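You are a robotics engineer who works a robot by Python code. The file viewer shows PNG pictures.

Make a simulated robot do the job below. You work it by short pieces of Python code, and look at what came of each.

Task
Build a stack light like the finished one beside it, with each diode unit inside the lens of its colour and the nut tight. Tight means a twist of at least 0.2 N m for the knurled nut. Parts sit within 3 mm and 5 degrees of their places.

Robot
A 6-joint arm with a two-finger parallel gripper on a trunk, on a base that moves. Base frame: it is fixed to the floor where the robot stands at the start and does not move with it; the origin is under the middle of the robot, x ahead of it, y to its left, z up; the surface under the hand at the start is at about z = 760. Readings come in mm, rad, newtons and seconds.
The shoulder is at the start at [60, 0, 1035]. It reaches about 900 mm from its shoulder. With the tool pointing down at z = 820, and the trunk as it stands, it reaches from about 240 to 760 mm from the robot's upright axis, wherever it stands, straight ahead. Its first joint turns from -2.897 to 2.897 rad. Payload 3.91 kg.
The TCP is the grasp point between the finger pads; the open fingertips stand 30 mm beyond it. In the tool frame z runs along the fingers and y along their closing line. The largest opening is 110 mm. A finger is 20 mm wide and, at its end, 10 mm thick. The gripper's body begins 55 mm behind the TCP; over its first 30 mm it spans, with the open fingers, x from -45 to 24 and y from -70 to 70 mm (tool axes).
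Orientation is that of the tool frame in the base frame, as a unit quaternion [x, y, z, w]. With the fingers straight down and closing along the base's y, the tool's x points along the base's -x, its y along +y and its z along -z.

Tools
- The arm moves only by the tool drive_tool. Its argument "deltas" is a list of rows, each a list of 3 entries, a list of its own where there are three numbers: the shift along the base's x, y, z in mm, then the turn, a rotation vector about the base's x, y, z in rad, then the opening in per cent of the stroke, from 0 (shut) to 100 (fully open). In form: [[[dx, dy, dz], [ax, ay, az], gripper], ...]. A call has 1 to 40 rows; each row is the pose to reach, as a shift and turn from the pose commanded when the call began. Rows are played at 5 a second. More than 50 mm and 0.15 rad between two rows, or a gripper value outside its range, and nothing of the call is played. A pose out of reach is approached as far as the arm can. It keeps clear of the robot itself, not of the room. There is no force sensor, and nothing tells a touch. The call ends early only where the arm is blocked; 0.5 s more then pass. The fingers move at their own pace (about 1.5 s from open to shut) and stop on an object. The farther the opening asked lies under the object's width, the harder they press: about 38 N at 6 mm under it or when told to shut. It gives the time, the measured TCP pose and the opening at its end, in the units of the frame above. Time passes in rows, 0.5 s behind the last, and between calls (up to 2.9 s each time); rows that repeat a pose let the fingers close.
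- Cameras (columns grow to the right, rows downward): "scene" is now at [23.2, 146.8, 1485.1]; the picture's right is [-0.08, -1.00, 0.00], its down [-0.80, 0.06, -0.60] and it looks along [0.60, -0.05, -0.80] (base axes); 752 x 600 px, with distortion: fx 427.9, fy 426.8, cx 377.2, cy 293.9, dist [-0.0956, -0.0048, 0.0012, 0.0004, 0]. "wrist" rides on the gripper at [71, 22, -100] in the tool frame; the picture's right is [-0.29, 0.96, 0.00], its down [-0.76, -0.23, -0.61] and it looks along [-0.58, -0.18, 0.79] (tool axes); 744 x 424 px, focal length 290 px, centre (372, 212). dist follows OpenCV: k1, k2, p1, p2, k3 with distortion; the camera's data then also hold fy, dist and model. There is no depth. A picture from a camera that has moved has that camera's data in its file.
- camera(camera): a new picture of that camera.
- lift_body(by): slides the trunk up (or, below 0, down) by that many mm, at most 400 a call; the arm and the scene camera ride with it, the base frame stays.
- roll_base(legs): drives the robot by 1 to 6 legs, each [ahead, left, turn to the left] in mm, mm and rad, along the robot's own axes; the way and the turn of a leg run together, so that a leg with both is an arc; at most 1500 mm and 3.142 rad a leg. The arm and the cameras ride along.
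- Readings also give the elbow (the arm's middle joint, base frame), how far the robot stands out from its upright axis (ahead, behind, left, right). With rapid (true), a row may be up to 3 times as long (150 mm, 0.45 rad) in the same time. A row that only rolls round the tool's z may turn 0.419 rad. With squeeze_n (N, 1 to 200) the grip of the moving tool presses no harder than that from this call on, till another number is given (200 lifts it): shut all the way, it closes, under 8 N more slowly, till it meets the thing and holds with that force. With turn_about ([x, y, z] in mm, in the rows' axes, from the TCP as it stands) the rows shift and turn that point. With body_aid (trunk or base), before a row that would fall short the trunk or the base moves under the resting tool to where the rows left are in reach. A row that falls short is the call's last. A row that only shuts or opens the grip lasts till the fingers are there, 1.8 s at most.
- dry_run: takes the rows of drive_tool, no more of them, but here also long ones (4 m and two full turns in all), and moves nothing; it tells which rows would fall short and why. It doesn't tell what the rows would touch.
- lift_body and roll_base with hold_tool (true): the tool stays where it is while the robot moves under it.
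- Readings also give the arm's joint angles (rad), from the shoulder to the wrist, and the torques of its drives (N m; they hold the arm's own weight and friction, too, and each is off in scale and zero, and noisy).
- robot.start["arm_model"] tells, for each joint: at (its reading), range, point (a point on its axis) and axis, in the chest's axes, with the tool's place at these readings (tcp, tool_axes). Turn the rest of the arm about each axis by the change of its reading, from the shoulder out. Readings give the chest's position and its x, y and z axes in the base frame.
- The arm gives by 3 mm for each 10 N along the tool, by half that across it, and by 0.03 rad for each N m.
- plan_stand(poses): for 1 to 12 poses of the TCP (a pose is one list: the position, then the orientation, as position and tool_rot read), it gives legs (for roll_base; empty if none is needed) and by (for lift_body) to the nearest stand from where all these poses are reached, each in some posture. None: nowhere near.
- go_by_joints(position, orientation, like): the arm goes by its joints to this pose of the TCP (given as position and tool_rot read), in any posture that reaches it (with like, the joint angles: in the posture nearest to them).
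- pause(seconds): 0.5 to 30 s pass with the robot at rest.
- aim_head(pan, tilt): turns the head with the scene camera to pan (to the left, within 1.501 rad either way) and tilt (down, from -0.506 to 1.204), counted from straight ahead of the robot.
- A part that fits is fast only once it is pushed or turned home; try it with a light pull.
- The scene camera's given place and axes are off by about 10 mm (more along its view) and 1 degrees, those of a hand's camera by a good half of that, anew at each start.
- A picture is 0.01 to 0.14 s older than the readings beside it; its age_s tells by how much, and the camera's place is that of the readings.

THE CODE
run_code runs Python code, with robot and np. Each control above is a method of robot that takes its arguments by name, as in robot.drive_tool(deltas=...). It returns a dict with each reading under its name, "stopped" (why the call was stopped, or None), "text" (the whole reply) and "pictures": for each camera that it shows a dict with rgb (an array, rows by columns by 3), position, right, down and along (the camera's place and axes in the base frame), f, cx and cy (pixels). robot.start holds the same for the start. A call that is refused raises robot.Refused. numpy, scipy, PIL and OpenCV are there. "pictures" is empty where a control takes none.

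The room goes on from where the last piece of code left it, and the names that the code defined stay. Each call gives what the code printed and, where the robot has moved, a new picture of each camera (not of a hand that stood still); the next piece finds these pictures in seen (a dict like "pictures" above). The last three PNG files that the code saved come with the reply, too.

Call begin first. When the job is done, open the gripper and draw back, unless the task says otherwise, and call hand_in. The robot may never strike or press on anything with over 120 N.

Request:
begin()

```text
The code runs in /workdir/runs/start0.
time_s: 0.0
position: [374.3, -170.7, 1236.6]
tool_rot: [-0.001, 1.0, 0.0, 0.0]
gripper_width: 110.2
joint angles: [0.497, 0.147, 0.0, 1.21, 0.0, 1.785, -0.497]
joint torques: [-0.21, -8.13, 0.06, -7.2, 0.0, -0.01, -0.04]
elbow: [80.8, -11.1, 1401.2]
trunk travel left (down, up): [-475.0, 115.0]
robot x, y, heading: [1.0, -1.6, 0.003]
stands out: [427.0, 296.0, 296.0, 296.0]
chest position: [0.0, 0.2, 1034.5]
chest axes: [[1.0, 0.0, -0.0003], [0.0, 1.0, -0.0002], [0.0003, 0.0002, 1.0]]
head pan, tilt: [-0.075, 0.927]
at 0 s; pictures: scene, wrist
```

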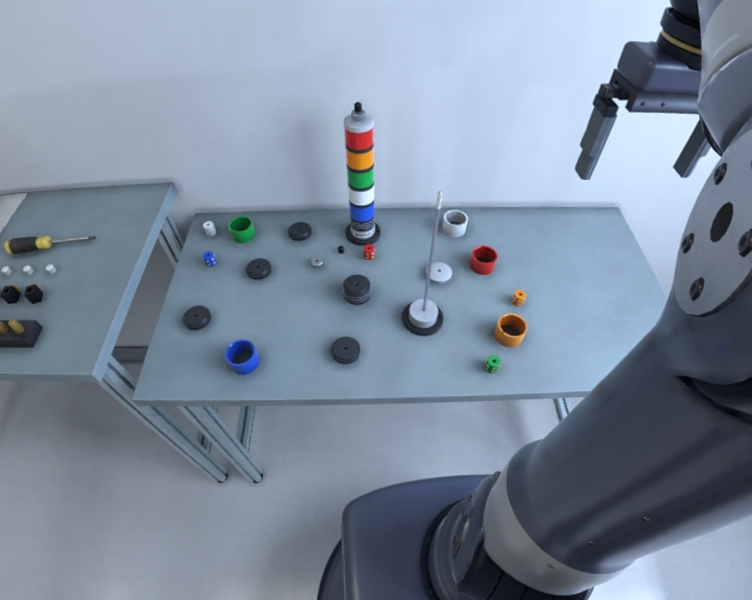

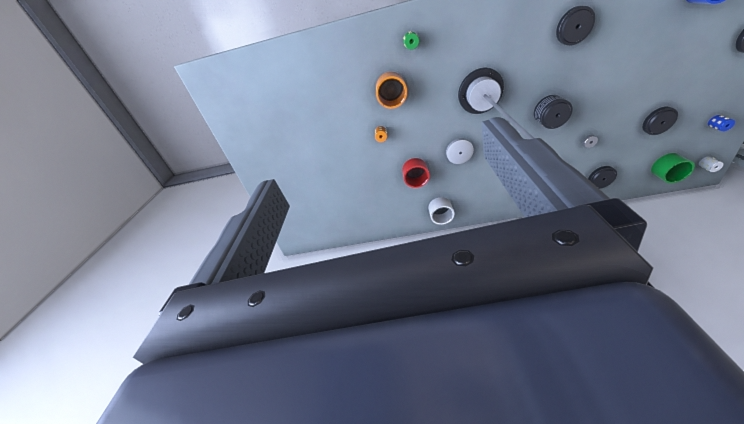

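```python
import cv2, json
from PIL import Image
print(robot.start.keys())
for k,v in robot.start.items():
    if k!='pictures': print(k, v)
for c,p in robot.start['pictures'].items():
    print(c, {k:v for k,v in p.items() if k!='rgb'})
def crop(p, box, s, name):
    im = p['rgb'] if isinstance(p,dict) else p
    x0,y0,x1,y1=box
    Image.fromarray(im[y0:y1,x0:x1]).resize((int((x1-x0)*s),int((y1-y0)*s)),Image.LANCZOS).save(name)
S0=robot.start['pictures']['scene']; W0=robot.start['pictures']['wrist']
crop(S0,(160,80,560,400),3.5,'a.png')
crop(S0,(310,90,410,280),6,'b.png')
crop(W0,(360,0,744,240),3.5,'c.png')
```

```text
dict_keys(['stopped', 'text', 'time_s', 'position', 'tool_rot', 'gripper_width', 'joint angles', 'joint torques', 'elbow', 'trunk travel left (down, up)', 'robot x, y, heading', 'stands out', 'chest position', 'chest axes', 'head pan, tilt', 'pictures', 'arm_model'])
stopped None
text time_s: 0.0
position: [374.3, -170.7, 1236.6]
tool_rot: [-0.001, 1.0, 0.0, 0.0]
gripper_width: 110.2
joint angles: [0.497, 0.147, 0.0, 1.21, 0.0, 1.785, -0.497]
joint torques: [-0.21, -8.13, 0.06, -7.2, 0.0, -0.01, -0.04]
elbow: [80.8, -11.1, 1401.2]
trunk travel left (down, up): [-475.0, 115.0]
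robot x, y, heading: [1.0, -1.6, 0.003]
stands out: [427.0, 296.0, 296.0, 296.0]
chest position: [0.0, 0.2, 1034.5]
chest axes: [[1.0, 0.0, -0.0003], [0.0, 1.0, -0.0002], [0.0003, 0.0002, 1.0]]
head pan, tilt: [-0.075, 0.927]
time_s 0.0
position [374.3, -170.7, 1236.6]
tool_rot [-0.001, 1.0, 0.0, 0.0]
gripper_width 110.2
joint angles [0.497, 0.147, 0.0, 1.21, 0.0, 1.785, -0.497]
joint torques [-0.21, -8.13, 0.06, -7.2, 0.0, -0.01, -0.04]
elbow [80.8, -11.1, 1401.2]
trunk travel left (down, up) [-475.0, 115.0]
robot x, y, heading [1.0, -1.6, 0.003]
stands out [427.0, 296.0, 296.0, 296.0]
chest position [0.0, 0.2, 1034.5]
chest axes [[1.0, 0.0, -0.0003], [0.0, 1.0, -0.0002], [0.0003, 0.0002, 1.0]]
head pan, tilt [-0.075, 0.927]
arm_model {'at': [0.4969, 0.14608, 0.0, 1.20951, -0.00035, 1.78634, -0.49829], 'range': [[-2.86234, 2.86234], [-1.46608, 2.05949], [0.0, 0.0], [0.03491, 2.6529], [-2.86234, 2.86234], [-2.00713, 2.00713], [-3.00197, 3.00197]], 'point': [[59.8, -0.1, -165.5], [59.7, -0.2, 0.2], [73.7, -7.8, 108.2], [80.1, -11.3, 364.7], [178.1, -64.5, 358.3], [374.3, -170.9, 407.2], [374.3, -170.9, 337.2]], 'axis': [[0.0003, 0.0002, -1.0], [0.4768, 0.879, 0.0003], [0.0, 0.0, 0.0], [0.4768, 0.879, 0.0003], [0.8587, -0.4658, 0.2137], [0.4768, 0.879, -0.0001], [-0.0002, 0.0, -1.0]], 'slides': [False, False, False, False, False, False, False], 'tcp': [374.2, -170.9, 202.2], 'tool_axes': [[-1.0, -0.0012, 0.0002], [-0.0012, 1.0, 0.0], [-0.0002, 0.0, -1.0]]}
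scene {'position': array([  23.2,  146.8, 1485.1]), 'right': array([-7.510e-02, -9.972e-01,  2.000e-04]), 'down': array([-0.7978,  0.06  , -0.6   ]), 'along': array([ 0.5982, -0.0452, -0.8   ]), 'f': 427.9, 'cx': 377.2, 'cy': 293.9, 'fy': 426.8, 'dist': array([-0.0956, -0.0048,  0.0012,  0.0004,  0.    ]), 'model': 'radial', 'age_s': 0.083}
wrist {'position': array([ 303.1, -148.2, 1336.4]), 'right': array([2.887e-01, 9.574e-01, 4.000e-04]), 'down': array([ 0.76  , -0.2295,  0.6081]), 'along': array([ 0.5823, -0.1752, -0.7939]), 'f': 290.1, 'cx': 372.0, 'cy': 212.0, 'age_s': 0.07}
at 0 s; pictures: a.png, b.png, c.png
```

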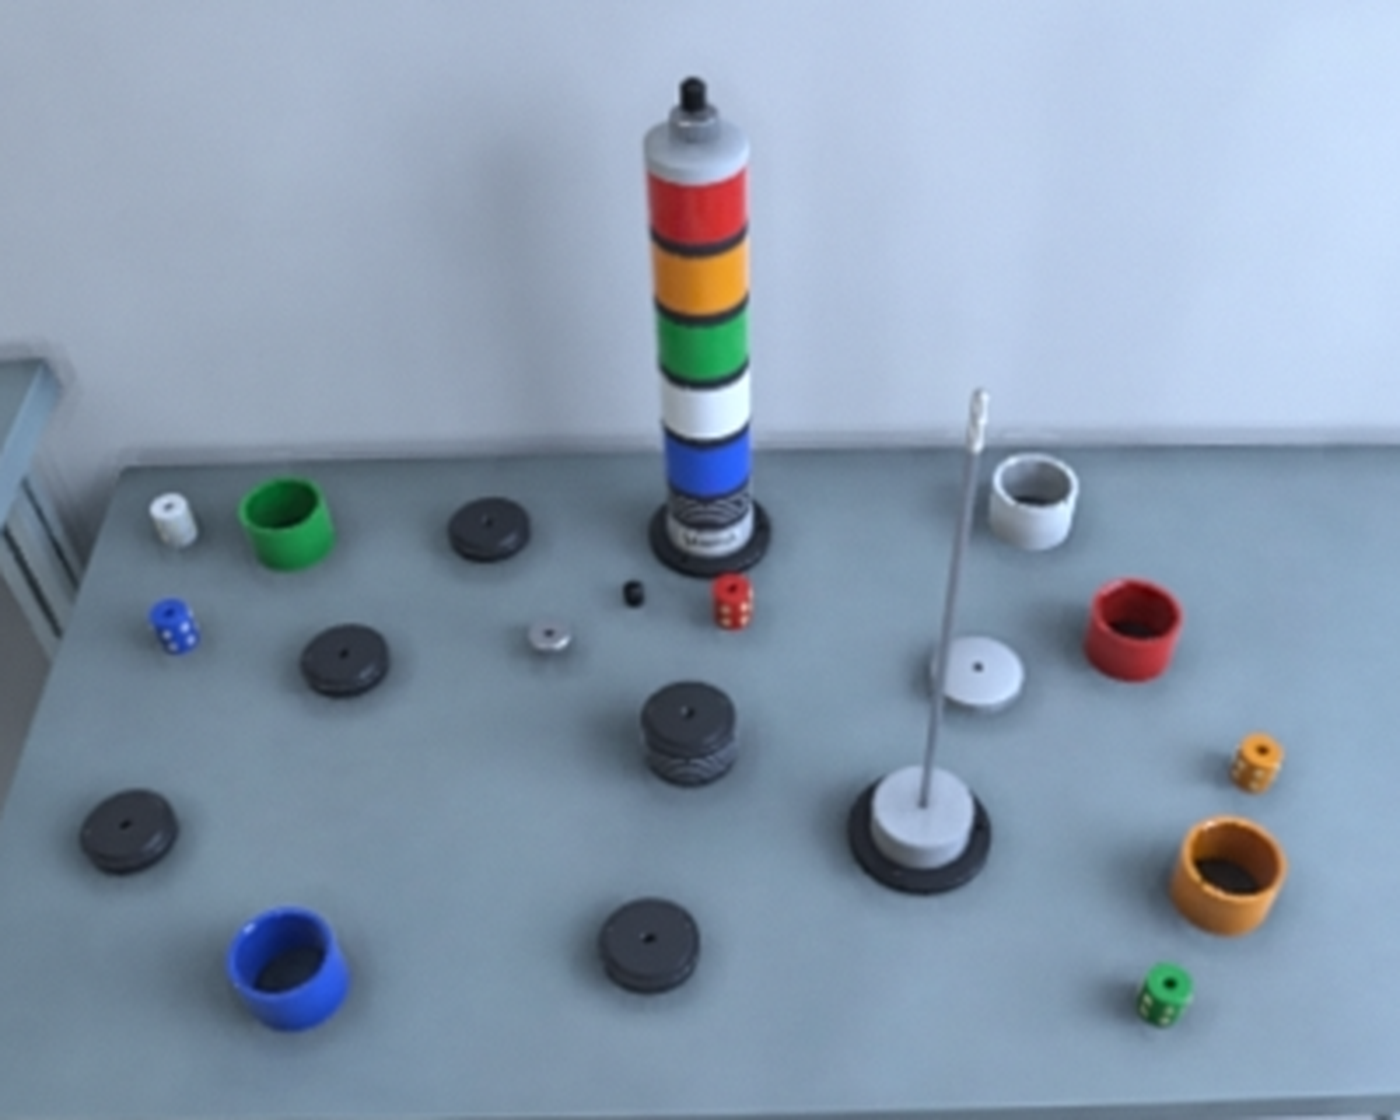

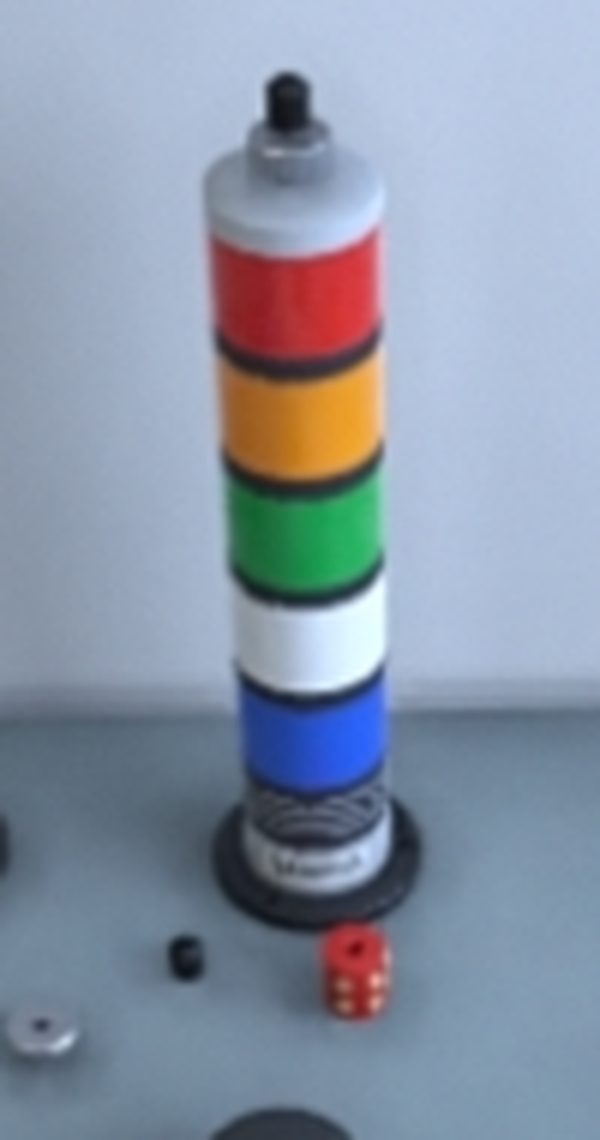

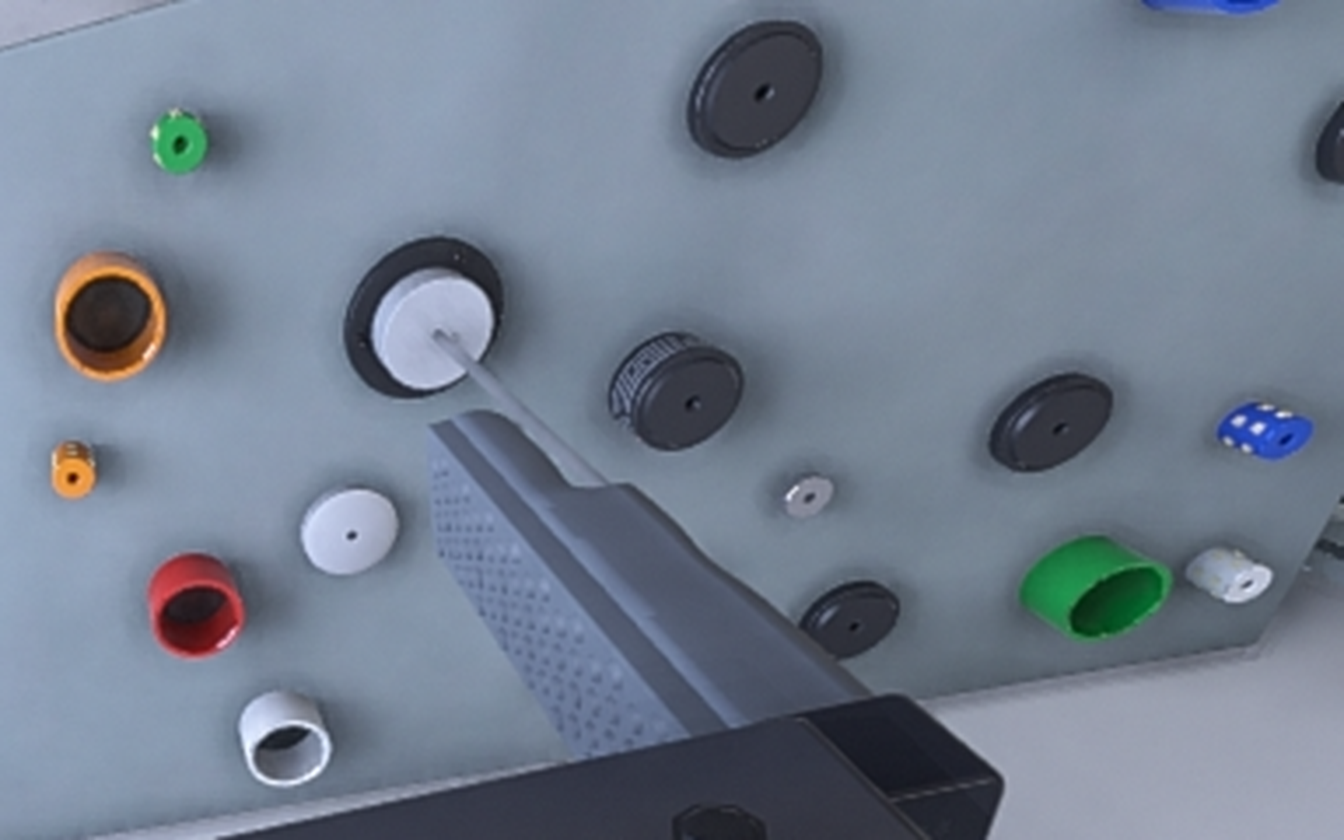

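```python
from scipy.spatial.transform import Rotation as Rot
from scipy.optimize import least_squares
np.set_printoptions(precision=2,suppress=True,linewidth=160)
def camR(p): return np.stack([p['right'],p['down'],p['along']],1)
def ray(p,u,v):
    fx=p['f']; fy=p.get('fy',fx)
    if 'dist' in p:
        K=np.array([[fx,0,p['cx']],[0,fy,p['cy']],[0,0,1.]])
        x,y=cv2.undistortPointsIter(np.array([[[u,v]]],float),K,np.array(p['dist'],float),None,None,(3,50,1e-9))[0,0]
    else: x=(u-p['cx'])/fx; y=(v-p['cy'])/fy
    d=camR(p)@np.array([x,y,1.]); return np.array(p['position'],float), d/np.linalg.norm(d)
def onz(p,u,v,z):
    o,d=ray(p,u,v); return o+d*(z-o[2])/d[2]
def proj(p,X):
    X=np.atleast_2d(X); c=(X-p['position'])@camR(p)
    x=c[:,0]/c[:,2]; y=c[:,1]/c[:,2]
    if 'dist' in p:
        k1,k2,p1,p2,k3=p['dist']; r2=x*x+y*y; g=1+k1*r2+k2*r2**2+k3*r2**3
        x,y=x*g+2*p1*x*y+p2*(r2+2*x*x), y*g+p1*(r2+2*y*y)+2*p2*x*y
    return np.stack([p['cx']+p['f']*x,p['cy']+p.get('fy',p['f'])*y],1)
def tri(obs):
    A=np.zeros((3,3));b=np.zeros(3); rs=[ray(*o) for o in obs]
    for o,d in rs:
        M=np.eye(3)-np.outer(d,d);A+=M;b+=M@o
    X=np.linalg.solve(A,b)
    return X,[round(float(np.linalg.norm(np.cross(X-o,d))),1) for o,d in rs]
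sa=lambda x,y:(160+x/3.5-.5,80+y/3.5-.5)
wc=lambda x,y:(360+x/3.5-.5,y/3.5-.5)
pts={'dG':((1170,984),(180,145)),'dO':((1262,750),(73,478)),'lid':((978,667),(352,535)),'rodfoot':((924,803),(438,334)),'snd':((687,712),(693,403)),'nut':((549,633),(809,497)),'disc1':((648,938),(764,92)),'disc2':((344,653),(1061,429)),'disc3':((487,521),(854,627)),'dB':((170,612),(1288,440)),'dW':((169,507),(1248,583)),'LO':((1232,856),(112,327)),'LR':((1136,609),(198,617)),'LW':((1034,481),(289,749)),'LG':((284,503),(1120,602))}
for k,(s,w) in pts.items():
    print(k,*tri([(S0,*sa(*s)),(W0,*wc(*w))]))
for k,s,z in [('ref',(711,535),765),('dR',(732,588),790),('cap',(633,590),772),('disc4',(126,824),772),('LB',(283,953),800)]:
    print(k,onz(S0,*sa(*s),z))
for uv in [(133,402),(193,212),(620,207),(590,392)]: print(onz(S0,*uv,760))
```

```text
dG [ 389.31 -104.07  760.51] [0.2, 0.2]
dO [ 541.51 -200.21  759.79] [1.7, 1.7]
lid [639.09 -41.63 737.05] [0.9, 0.9]
rodfoot [519.15  12.9  759.24] [0.8, 0.8]
snd [599.79 149.72 758.24] [0.1, 0.1]
nut [699.25 239.84 728.8 ] [0.8, 0.8]
disc1 [453.42 179.95 738.68] [0.9, 0.9]
disc2 [693.19 377.79 730.04] [2.3, 2.3]
disc3 [815.44 286.72 724.7 ] [1.2, 1.2]
dB [731.37 498.85 741.7 ] [3.3, 3.3]
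dW [840.48 519.46 737.47] [3.1, 3.1]
LO [ 461.19 -156.54  770.36] [1.1, 1.1]
LR [ 656.31 -147.33  763.52] [3.2, 3.2]
LW [ 790.95 -106.28  753.38] [3.5, 3.5]
LG [818.87 427.91 753.3 ] [2.7, 2.7]
ref [746.18 126.75 765.  ]
dR [672.8  116.75 790.  ]
cap [692.77 180.15 772.  ]
disc4 [530.78 481.26 772.  ]
LB [421.63 368.71 800.  ]
[350.51 573.83 760.  ]
[861.28 553.6  760.  ]
[ 802.91 -549.86  760.  ]
[ 308.81 -270.57  760.  ]
at 0 s; pictures: none, as the robot has not moved
```

```python
import time, pickle
# heights of tall things
for nm,uv,xy in [('reftop',(357.5,102.5),(770,127)),('rodtip',(439.7,191.5),(519,13))]:
    o,d=ray(S0,*uv); t=((np.array(xy)-o[:2])@d[:2])/(d[:2]@d[:2]); print(nm,o+t*d)
class St: pass
st=St()
st.p=np.array(robot.start['position'],float); st.R=Rot.from_quat([0,1,0,0.]) ; st.R=Rot.from_quat(robot.start['tool_rot']); st.g=100.
st.last=robot.start
RD=Rot.from_quat([0,1,0,0.])
def ori(yaw=0,tilt=0,roll=0):
    # deg. tilt>0: fingers lean toward heading 'yaw' (camera underneath); tilt<0: fingers lean away (camera on top)
    return Rot.from_euler('z',yaw,degrees=True)*Rot.from_euler('y',-tilt,degrees=True)*RD*Rot.from_euler('z',roll,degrees=True)
def rows_to(p,R,g,step=40,astep=0.12,p0=None,R0=None):
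    p0=st.p if p0 is None else p0; R0=st.R if R0 is None else R0
    dp=np.array(p,float)-p0; rv=(R*R0.inv()).as_rotvec()
    n=max(1,int(np.ceil(max(np.linalg.norm(dp)/step,np.linalg.norm(rv)/astep))))
    return [(p0+dp*i/n,Rot.from_rotvec(rv*i/n)*R0,g) for i in range(1,n+1)]
def rel(rows): return [[list(map(float,p-st.p)),list(map(float,(R*st.R.inv()).as_rotvec())),float(g)] for p,R,g in rows]
def play(rows,**kw):
    for i in range(0,len(rows),40):
        ch=rows[i:i+40]
        r=robot.drive_tool(deltas=rel(ch),**kw); st.last=r
        st.p,st.R,st.g=np.array(ch[-1][0]),ch[-1][1],ch[-1][2]
        if r['stopped']:
            print('STOPPED',r['text']); st.p=np.array(r['position']); st.R=Rot.from_quat(r['tool_rot']); raise RuntimeError('stopped')
    return r
def go(p=None,R=None,g=None,step=40,astep=0.12,hold=0,**kw):
    p=st.p if p is None else np.array(p,float); R=st.R if R is None else R; g=st.g if g is None else g
    rows=rows_to(p,R,g,step,astep); rows+= [rows[-1]]*hold
    return play(rows,**kw)
def rep(r=None):
    r=r or st.last
    print('t',r['time_s'],'pos',np.array(r['position']),'err',np.array(r['position'])-st.p,'rerr',(Rot.from_quat(r['tool_rot'])*st.R.inv()).as_rotvec()*1000,'w',r['gripper_width'],'\n  q',r['joint angles'],'tq',r['joint torques'],'trunk',r['trunk travel left (down, up)'])
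def dry(p,R):
    r=robot.dry_run(deltas=rel([(np.array(p,float),R,st.g)])); return r['text']
print(dry([450,-50,1200],ori(0,0)))
r=go([430,-120,1200],ori(0,0)); print(r['text']); print(r['pictures'].keys())
```

```text
reftop [ 770.    126.96 1080.06]
rodtip [ 519.63   15.38 1068.48]
every row is in reach
time_s: 1.4
position: [430.3, -121.2, 1199.6]
tool_rot: [-0.001, 1.0, 0.0, -0.001]
gripper_width: 110.2
joint angles: [0.318, 0.225, 0.0, 1.23, 0.0, 1.688, -0.318]
joint torques: [0.24, -10.05, 0.22, -7.04, 0.07, -0.03, -0.09]
elbow: [110.0, -14.7, 1399.5]
joints allow a turn about the tool's z of: [3.316, -2.618]
trunk travel left (down, up): [-475.0, 115.0]
robot x, y, heading: [1.0, -1.6, 0.003]
stands out: [479.0, 296.0, 296.0, 296.0]
chest position: [0.1, 0.2, 1034.5]
chest axes: [[1.0, 0.0, -0.0004], [0.0, 1.0, -0.0002], [0.0004, 0.0002, 1.0]]
head pan, tilt: [-0.075, 0.927]
dict_keys([])
at 1 s; pictures: scene, wrist
```

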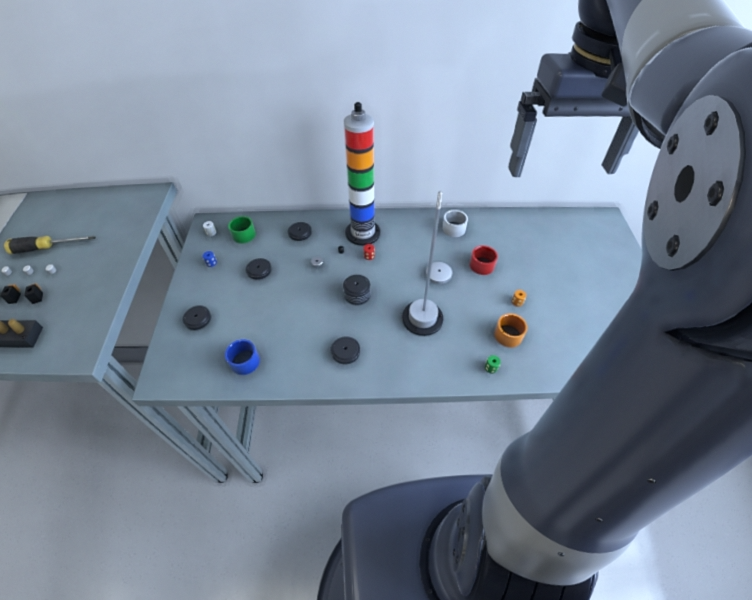

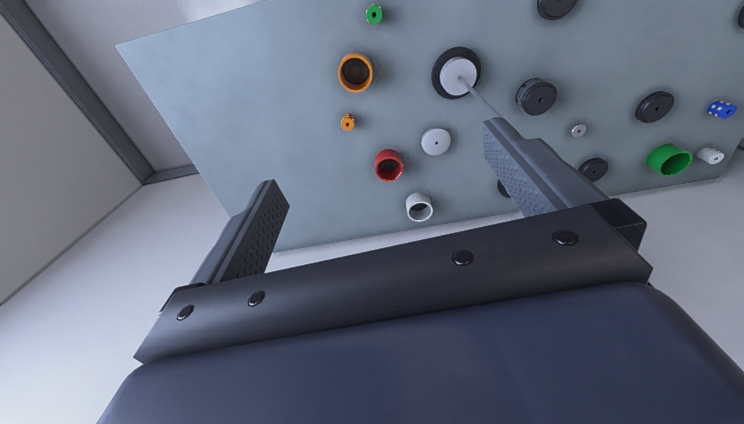

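```python
AM=robot.start['arm_model']
JI=[0,1,3,4,5,6]
q0=np.array(AM['at']); JP=np.array(AM['point']); JA=np.array(AM['axis']); JR=np.array(AM['range'])
def fk(q,full=False):
    R=np.eye(3); t=np.zeros(3); P=[];A=[]
    for i in JI:
        a=JA[i]/np.linalg.norm(JA[i]); P.append(R@JP[i]+t); A.append(R@a)
        Ri=Rot.from_rotvec(a*(q[i]-q0[i])).as_matrix()
        t=R@(JP[i]-Ri@JP[i])+t; R=R@Ri
    p=R@np.array(AM['tcp'])+t; Rt=R@np.array(AM['tool_axes']).T
    return (p,Rt,np.array(P),np.array(A)) if full else (p,Rt)
def chest(r=None):
    r=r or st.last
    return np.array(r['chest position']),np.array(r['chest axes']).T
def ik(p,R,qs,C=None,it=60):
    cp,cR=C if C is not None else chest()
    pt=cR.T@(np.array(p,float)-cp); Rt=cR.T@R.as_matrix(); q=np.array(qs,float)
    for _ in range(it):
        p1,R1,P,A=fk(q,True)
        e=np.r_[pt-p1,300*Rot.from_matrix(Rt@R1.T).as_rotvec()]
        if np.linalg.norm(e)<0.05: break
        J=np.vstack([np.cross(A,p1-P).T,300*A.T])
        dq=np.linalg.solve(J.T@J+25*np.eye(6),J.T@e); m=np.abs(dq).max()
        if m>0.4: dq*=0.4/m
        q[JI]+=dq
    marg=min(min(q[i]-JR[i,0],JR[i,1]-q[i]) for i in JI)
    return q,float(np.linalg.norm(e)),marg
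p,Rt=fk(st.last['joint angles']); print(p+chest()[0], st.last['position'])
V=[]
def snap(tag='',cam='wrist'):
    r=robot.camera(camera=cam); p=dict(r['pictures'][cam]); p['tag']=tag; p['cam']=cam
    p['rd']={k:v for k,v in r.items() if k not in('pictures',)}
    V.append(p); p['i']=len(V)-1
    return p
p=snap('a'); print(p['rd'])
# nominal hand-eye
def toolpose(p): return np.array(p['rd']['position']),Rot.from_quat(p['rd']['tool_rot'])
for pos,R in [([430,-120,1200],ori(0,0)),([450,0,1200],ori(0,15)),([450,150,1200],ori(20,15)),([450,300,1200],ori(0,20))]:
    print(ik(pos,R,st.last['joint angles']))
```

```text
[ 429.14 -121.62 1200.33] [430.3, -121.2, 1199.6]
{'stopped': None, 'text': 'taken', 'taken': ''}
(array([ 0.31,  0.22,  0.  ,  1.23,  0.  ,  1.69, -0.31]), 0.004641338094700444, np.float64(0.3211956374939111))
(array([ 0.  ,  0.08,  0.  ,  1.41,  0.  ,  1.39, -0.  ]), 0.003117493010058354, np.float64(0.6146521245301773))
(array([-0.37,  0.16,  0.  ,  1.33, -0.01,  1.4 ,  0.02]), 0.0015512253762708802, np.float64(0.6115060722421453))
(array([-0.75,  0.36,  0.  ,  1.1 , -0.24,  1.43,  0.76]), 0.012252490748873336, np.float64(0.5816950633150795))
at 1 s; pictures: none, as the robot has not moved
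```

```python
V=[]
def snap(tag='',cam='wrist'):
    r=robot.camera(camera=cam); p=dict(r['pictures'][cam]); p['tag']=tag; p['cam']=cam
    p['rd']={k:v for k,v in st.last.items() if k not in('pictures',)}
    V.append(p); p['i']=len(V)-1
    return p
def sheet(ps,name,cols=2):
    ims=[(p['rgb'] if isinstance(p,dict) else p) for p in ps]
    h=max(i.shape[0] for i in ims); w=max(i.shape[1] for i in ims); rows=(len(ims)+cols-1)//cols
    S=np.zeros((rows*h,cols*w,3),np.uint8)
    for k,i in enumerate(ims): S[(k//cols)*h:(k//cols)*h+i.shape[0],(k%cols)*w:(k%cols)*w+i.shape[1]]=i
    Image.fromarray(S).save(name)
snap('a')
for pos,R in [([400,-100,1170],ori(0,-15)),([450,0,1170],ori(0,-10)),([480,150,1170],ori(20,-10)),([520,330,1170],ori(0,-10)),([560,330,1170],ori(90,-10))]:
    print(ik(pos,R,st.last['joint angles']))
    go(pos,R,hold=2); rep(); snap()
sheet(V,'a.png')
```

```text
(array([ 0.25,  0.27,  0.  ,  1.28, -0.07,  1.84, -0.26]), 3.7818650158926475e-05, np.float64(0.16872252102303942))
t 2.5 pos [ 399.9 -101.7 1169.8] err [-0.1 -1.7 -0.2] rerr [ 1.98  1.06 -0.26] w 110.2 
  q [0.255, 0.267, 0.0, 1.292, -0.066, 1.834, -0.265] tq [0.16, -9.51, 0.08, -7.2, 0.03, 0.38, -0.08] trunk [-475.0, 115.0]
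(array([ 0.  ,  0.33,  0.  ,  1.2 ,  0.  ,  1.78, -0.  ]), 0.00024283304755367044, np.float64(0.2233383872345216))
t 3.7 pos [ 450.2    0.6 1170.8] err [0.2 0.6 0.8] rerr [2.34 5.7  3.81] w 110.2 
  q [0.002, 0.328, 0.0, 1.204, 0.002, 1.789, -0.003] tq [0.27, -11.5, 0.11, -7.11, 0.11, 0.21, -0.1] trunk [-475.0, 115.0]
(array([-0.34,  0.49,  0.  ,  0.99, -0.  ,  1.84, -0.01]), 0.006081939622410008, np.float64(0.16787477561368558))
t 5.1 pos [ 479.1  151.1 1169.3] err [-0.9  1.1 -0.7] rerr [ 2.17  0.73 -0.15] w 110.2 
  q [-0.346, 0.483, 0.0, 0.995, 0.0, 1.836, -0.005] tq [0.34, -14.14, 0.06, -6.81, 0.09, 0.09, -0.05] trunk [-475.0, 115.0]
(array([-0.59,  0.91,  0.  ,  0.3 ,  0.11,  2.07,  0.63]), 0.014350081784522468, np.float64(-0.06384526105523669))
t 6.9 pos [ 516.4  317.2 1166.7] err [ -3.6 -12.8  -3.3] rerr [ 4.26 -8.25 25.74] w 110.2 
  q [-0.574, 0.843, 0.0, 0.431, 0.101, 2.005, 0.585] tq [0.18, -19.4, 0.23, -7.13, 0.14, 0.18, -0.07] trunk [-475.0, 115.0]
(array([-0.63,  1.17,  0.  , -0.2 , -0.18,  2.27, -1.05]), 0.7657181211591187, np.float64(-0.2610135583116282))
t 7.6 pos [ 516.3  316.3 1164.1] err [-43.7 -13.7  -5.9] rerr [   16.78    -1.56 -1434.95] w 110.2 
  q [-0.576, 0.843, 0.0, 0.433, 0.084, 2.004, 0.469] tq [-0.64, -18.67, 0.09, -7.14, 0.08, 0.15, -0.05] trunk [-475.0, 115.0]
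at 8 s; pictures: scene, wrist, a.png
```

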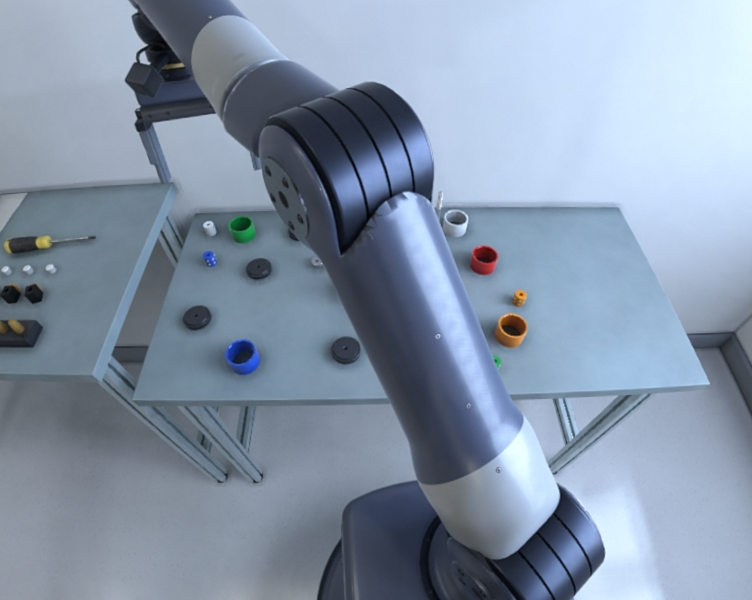

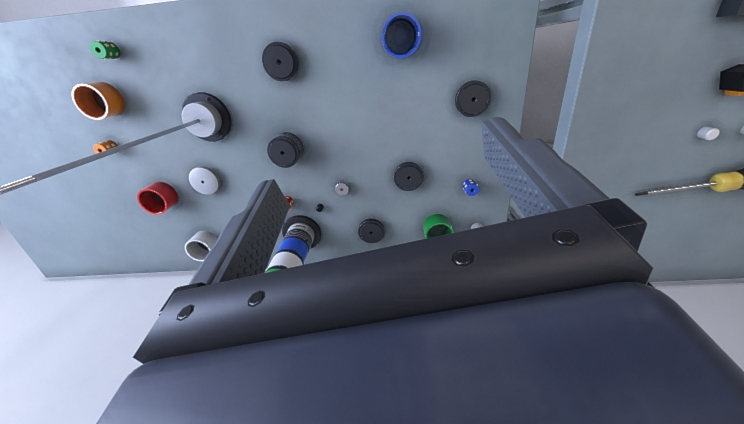

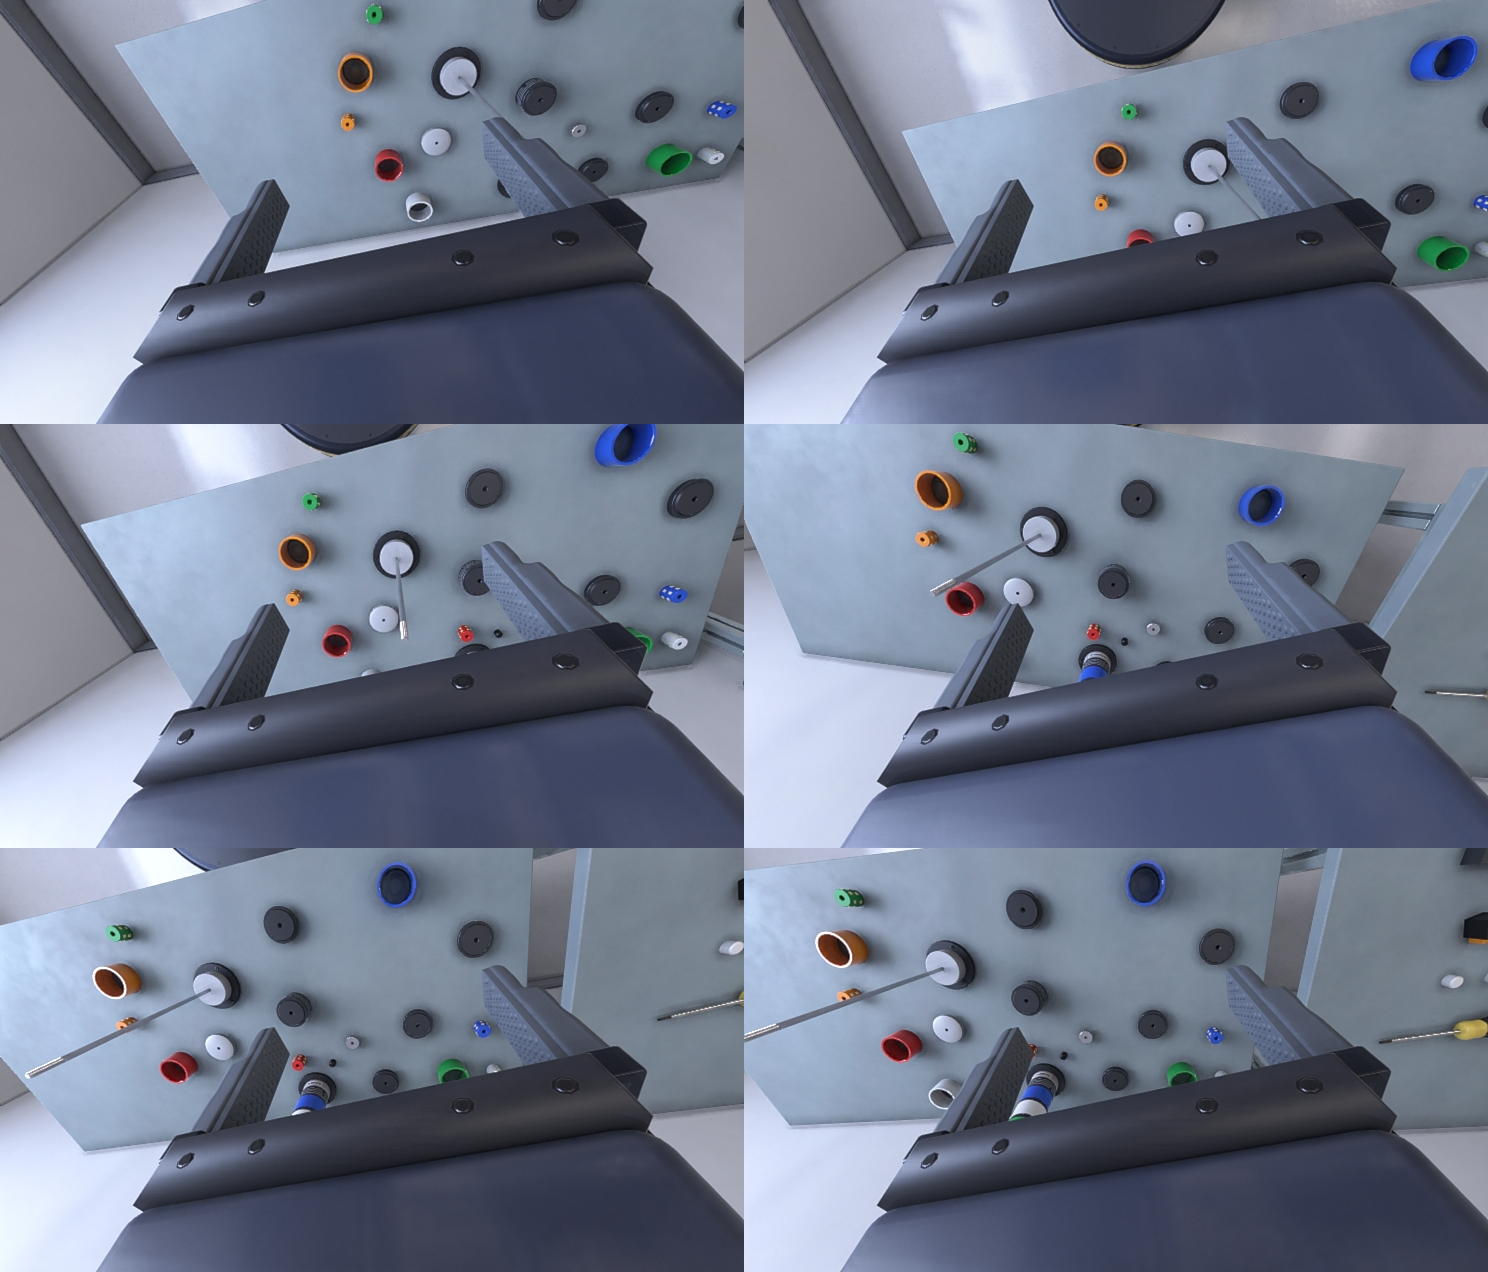

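```python
print(st.last['text']); print(st.last.keys())
r=robot.drive_tool(deltas=[[[0,0,0],[0,0,0],100]]); print(r['text'])
```

```text
time_s: 7.6
position: [516.3, 316.3, 1164.1]
tool_rot: [-0.068, 0.994, -0.001, -0.081]
gripper_width: 110.2
joint angles: [-0.576, 0.843, 0.0, 0.433, 0.084, 2.004, 0.469]
joint torques: [-0.64, -18.67, 0.09, -7.14, 0.08, 0.15, -0.05]
elbow: [273.7, 133.6, 1298.0]
out of reach, approached as far as the arm can: row 2 (row 2: joint 5 at its end (1 is at the shoulder); short by 5.0 mm and 0.105 rad)
joints allow a turn about the tool's z of: [2.443, -3.491]
trunk travel left (down, up): [-475.0, 115.0]
robot x, y, heading: [1.0, -1.6, 0.003]
stands out: [609.0, 296.0, 387.0, 296.0]
chest position: [1.2, 1.7, 1035.2]
chest axes: [[1.0, 0.0, -0.0008], [0.0, 1.0, -0.0011], [0.0008, 0.0011, 1.0]]
head pan, tilt: [-0.075, 0.927]
dict_keys(['stopped', 'text', 'time_s', 'position', 'tool_rot', 'gripper_width', 'joint angles', 'joint torques', 'elbow', 'out of reach, approached as far as the arm can', "joints allow a turn about the tool's z of", 'trunk travel left (down, up)', 'robot x, y, heading', 'stands out', 'chest position', 'chest axes', 'head pan, tilt', 'pictures'])
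time_s: 7.9
position: [516.2, 316.7, 1163.6]
tool_rot: [-0.069, 0.994, -0.002, -0.08]
gripper_width: 110.2
joint angles: [-0.576, 0.845, 0.0, 0.431, 0.082, 2.007, 0.468]
joint torques: [0.02, -19.52, 0.11, -6.76, 0.12, 0.12, -0.02]
elbow: [272.8, 136.3, 1298.8]
joints allow a turn about the tool's z of: [2.443, -3.491]
trunk travel left (down, up): [-475.0, 115.0]
robot x, y, heading: [1.0, -1.6, 0.003]
stands out: [609.0, 296.0, 388.0, 296.0]
chest position: [1.2, 1.9, 1035.2]
chest axes: [[1.0, 0.0, -0.0009], [0.0, 1.0, -0.0012], [0.0009, 0.0012, 1.0]]
head pan, tilt: [-0.075, 0.927]
at 8 s; pictures: scene, wrist
```

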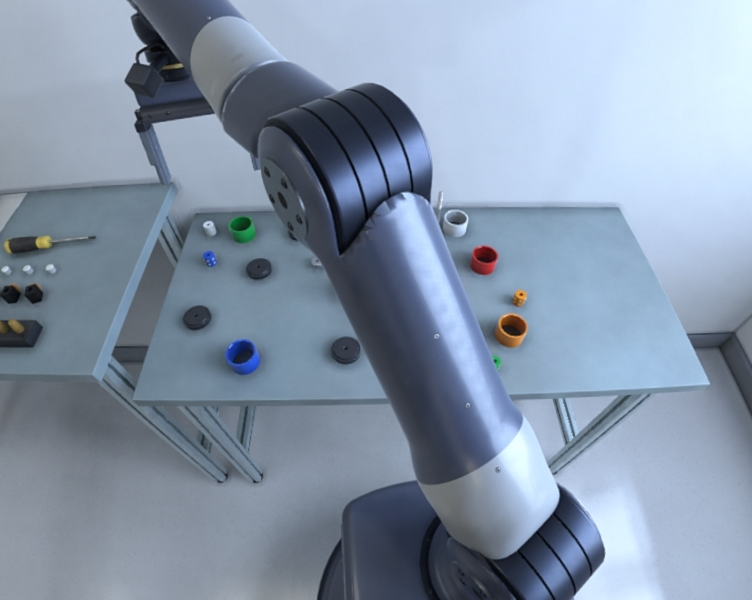

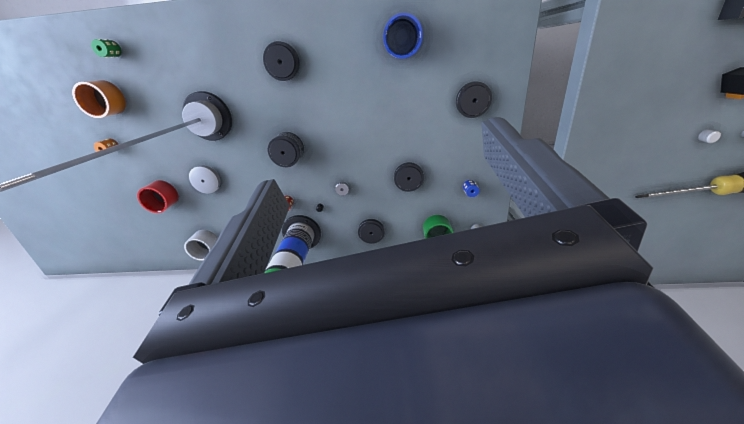

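```python
def sync(r=None):
    r=r or st.last; st.last=r; st.p=np.array(r['position'],float); st.R=Rot.from_quat(r['tool_rot'])
sync(r)
def check(rows):
    q=np.array(st.last['joint angles']); mm=9
    for p,R,g in rows:
        q1,e,m=ik(p,R,q); 
        if e>1 or m<0.02: raise RuntimeError(f'unreachable {p} q={q1} e={e} m={m}')
        if np.abs(q1-q).max()>0.6: raise RuntimeError(f'joint jump {p} q={q} -> {q1}')
        q=q1; mm=min(mm,m)
    return q,mm
def play(rows,chk=True,**kw):
    if chk: check(rows)
    for i in range(0,len(rows),40):
        ch=rows[i:i+40]
        r=robot.drive_tool(deltas=rel(ch),**kw); st.last=r
        st.p,st.R,st.g=np.array(ch[-1][0]),ch[-1][1],ch[-1][2]
        if r['stopped'] or 'out of reach' in r['text']:
            print('STOPPED',r['text']); sync(r); raise RuntimeError('stopped')
    return r
go([480,330,1140],ori(10,0),chk=False); rep()
n=len(V)
for pos,R in [([500,350,1140],ori(90,-10)),([520,350,1140],ori(150,-20)),([520,380,1000],ori(150,-25)),([520,400,930],ori(90,-25)),([560,400,930],ori(20,-20)),([560,400,930],ori(-60,-20))]:
    go(pos,R,hold=2); rep(); snap()
sheet(V[n:],'a.png')
```

```text
t 8.8 pos [ 480.7  327.9 1143.7] err [ 0.7 -2.1  3.7] rerr [-4.16  1.64 -8.42] w 110.2 
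  q [-0.663, 0.648, 0.0, 0.817, -0.002, 1.681, 0.496] tq [-0.31, -16.38, 0.16, -7.57, 0.1, 0.03, -0.01] trunk [-475.0, 115.0]
t 11.6 pos [ 501.8  349.3 1143.7] err [ 1.8 -0.7  3.7] rerr [-3.97  5.39 -3.31] w 110.2 
  q [-0.716, 0.841, 0.0, 0.504, -0.14, 1.913, -0.892] tq [-0.2, -19.53, -0.02, -6.93, -0.18, 0.06, 0.0] trunk [-475.0, 115.0]
t 13.9 pos [ 520.9  351.3 1143.6] err [0.9 1.3 3.6] rerr [-0.56 -0.49  1.57] w 110.2 
  q [-0.768, 0.717, 0.0, 0.738, -0.337, 1.585, -1.871] tq [0.19, -17.39, 0.06, -7.82, -0.31, -0.19, -0.02] trunk [-475.0, 115.0]
t 15.2 pos [ 522.1  382.2 1001. ] err [2.1 2.2 1. ] rerr [-1.47 -1.96 -5.19] w 110.2 
  q [-0.833, 0.855, 0.0, 0.955, -0.45, 1.267, -1.658] tq [0.29, -19.42, 0.13, -6.63, -0.36, -0.16, -0.09] trunk [-475.0, 115.0]
t 17.6 pos [519.2 400.7 932.3] err [-0.8  0.7  2.3] rerr [-2.85  1.54 -6.14] w 110.2 
  q [-0.812, 1.255, 0.0, 0.396, -0.302, 1.81, -0.778] tq [-0.11, -23.31, 0.1, -6.51, -0.36, 0.25, -0.07] trunk [-475.0, 115.0]
Traceback (most recent call last):
  File "code7", line 25, in <module>
    go(pos,R,hold=2); rep(); snap()
    ~~^^^^^^^^^^^^^^
  File "code3", line 32, in go
    return play(rows,**kw)
  File "code7", line 14, in play
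    if chk: check(rows)
            ~~~~~^^^^^^
  File "code7", line 9, in check
    if e>1 or m<0.02: raise RuntimeError(f'unreachable {p} q={q1} e={e} m={m}')
                      ^^^^^^^^^^^^^^^^^^^^^^^^^^^^^^^^^^^^^^^^^^^^^^^^^^^^^^^^^
RuntimeError: unreachable [534.55 400.   930.  ] q=[-0.75  1.43  0.    0.05 -0.17  2.03 -0.42] e=0.020909219807250166 m=-0.025596026339556044
at 18 s; pictures: scene, wrist
```

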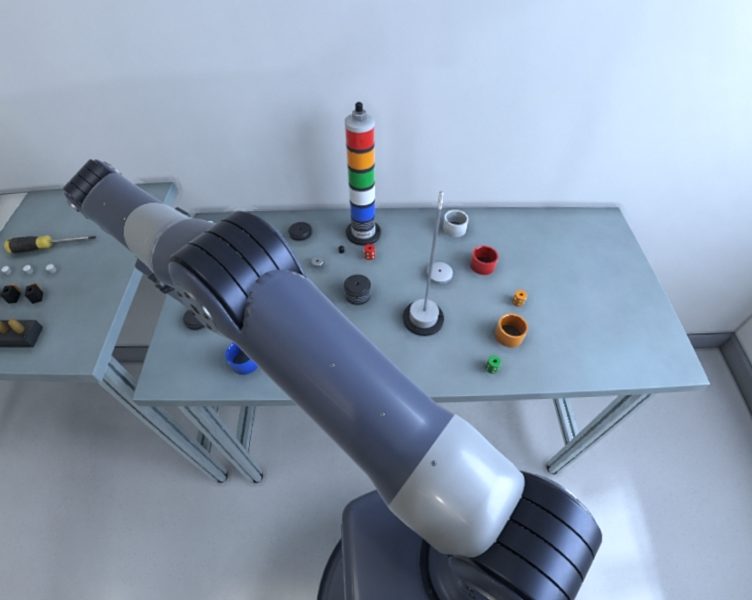

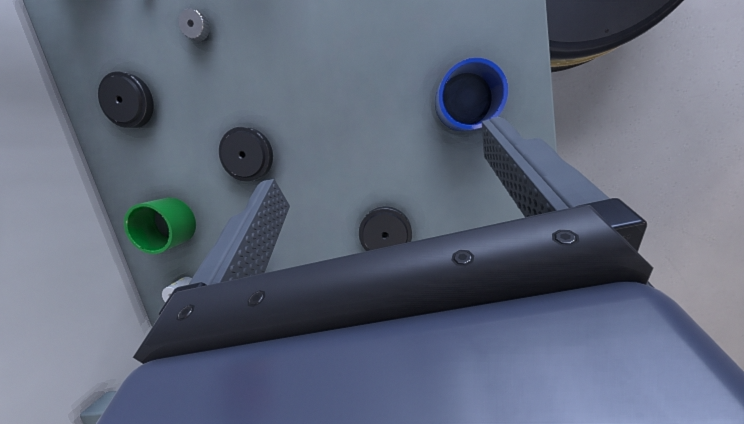

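```python
for pos,R in [([500,380,930],ori(20,-5)),([520,380,930],ori(-50,-10))]:
    go(pos,R,hold=2); rep(); snap()
sheet(V[n:],'a.png')
print(len(V),n)
```

```text
t 20.2 pos [499.5 380.4 933.6] err [-0.5  0.4  3.6] rerr [ -6.02   2.98 -12.97] w 110.2 
  q [-0.702, 0.974, 0.0, 0.89, 0.03, 1.361, 0.354] tq [-0.35, -19.9, 0.12, -6.58, 0.0, 0.1, -0.08] trunk [-475.0, 115.0]
t 22.9 pos [521.  381.2 933. ] err [1.  1.2 3. ] rerr [-1.99  1.31 -8.64] w 110.2 
  q [-0.63, 0.977, 0.0, 0.894, 0.182, 1.288, 1.459] tq [-0.13, -20.55, 0.21, -6.62, 0.2, 0.0, -0.08] trunk [-475.0, 115.0]
12 6
at 23 s; pictures: scene, wrist, a.png
```

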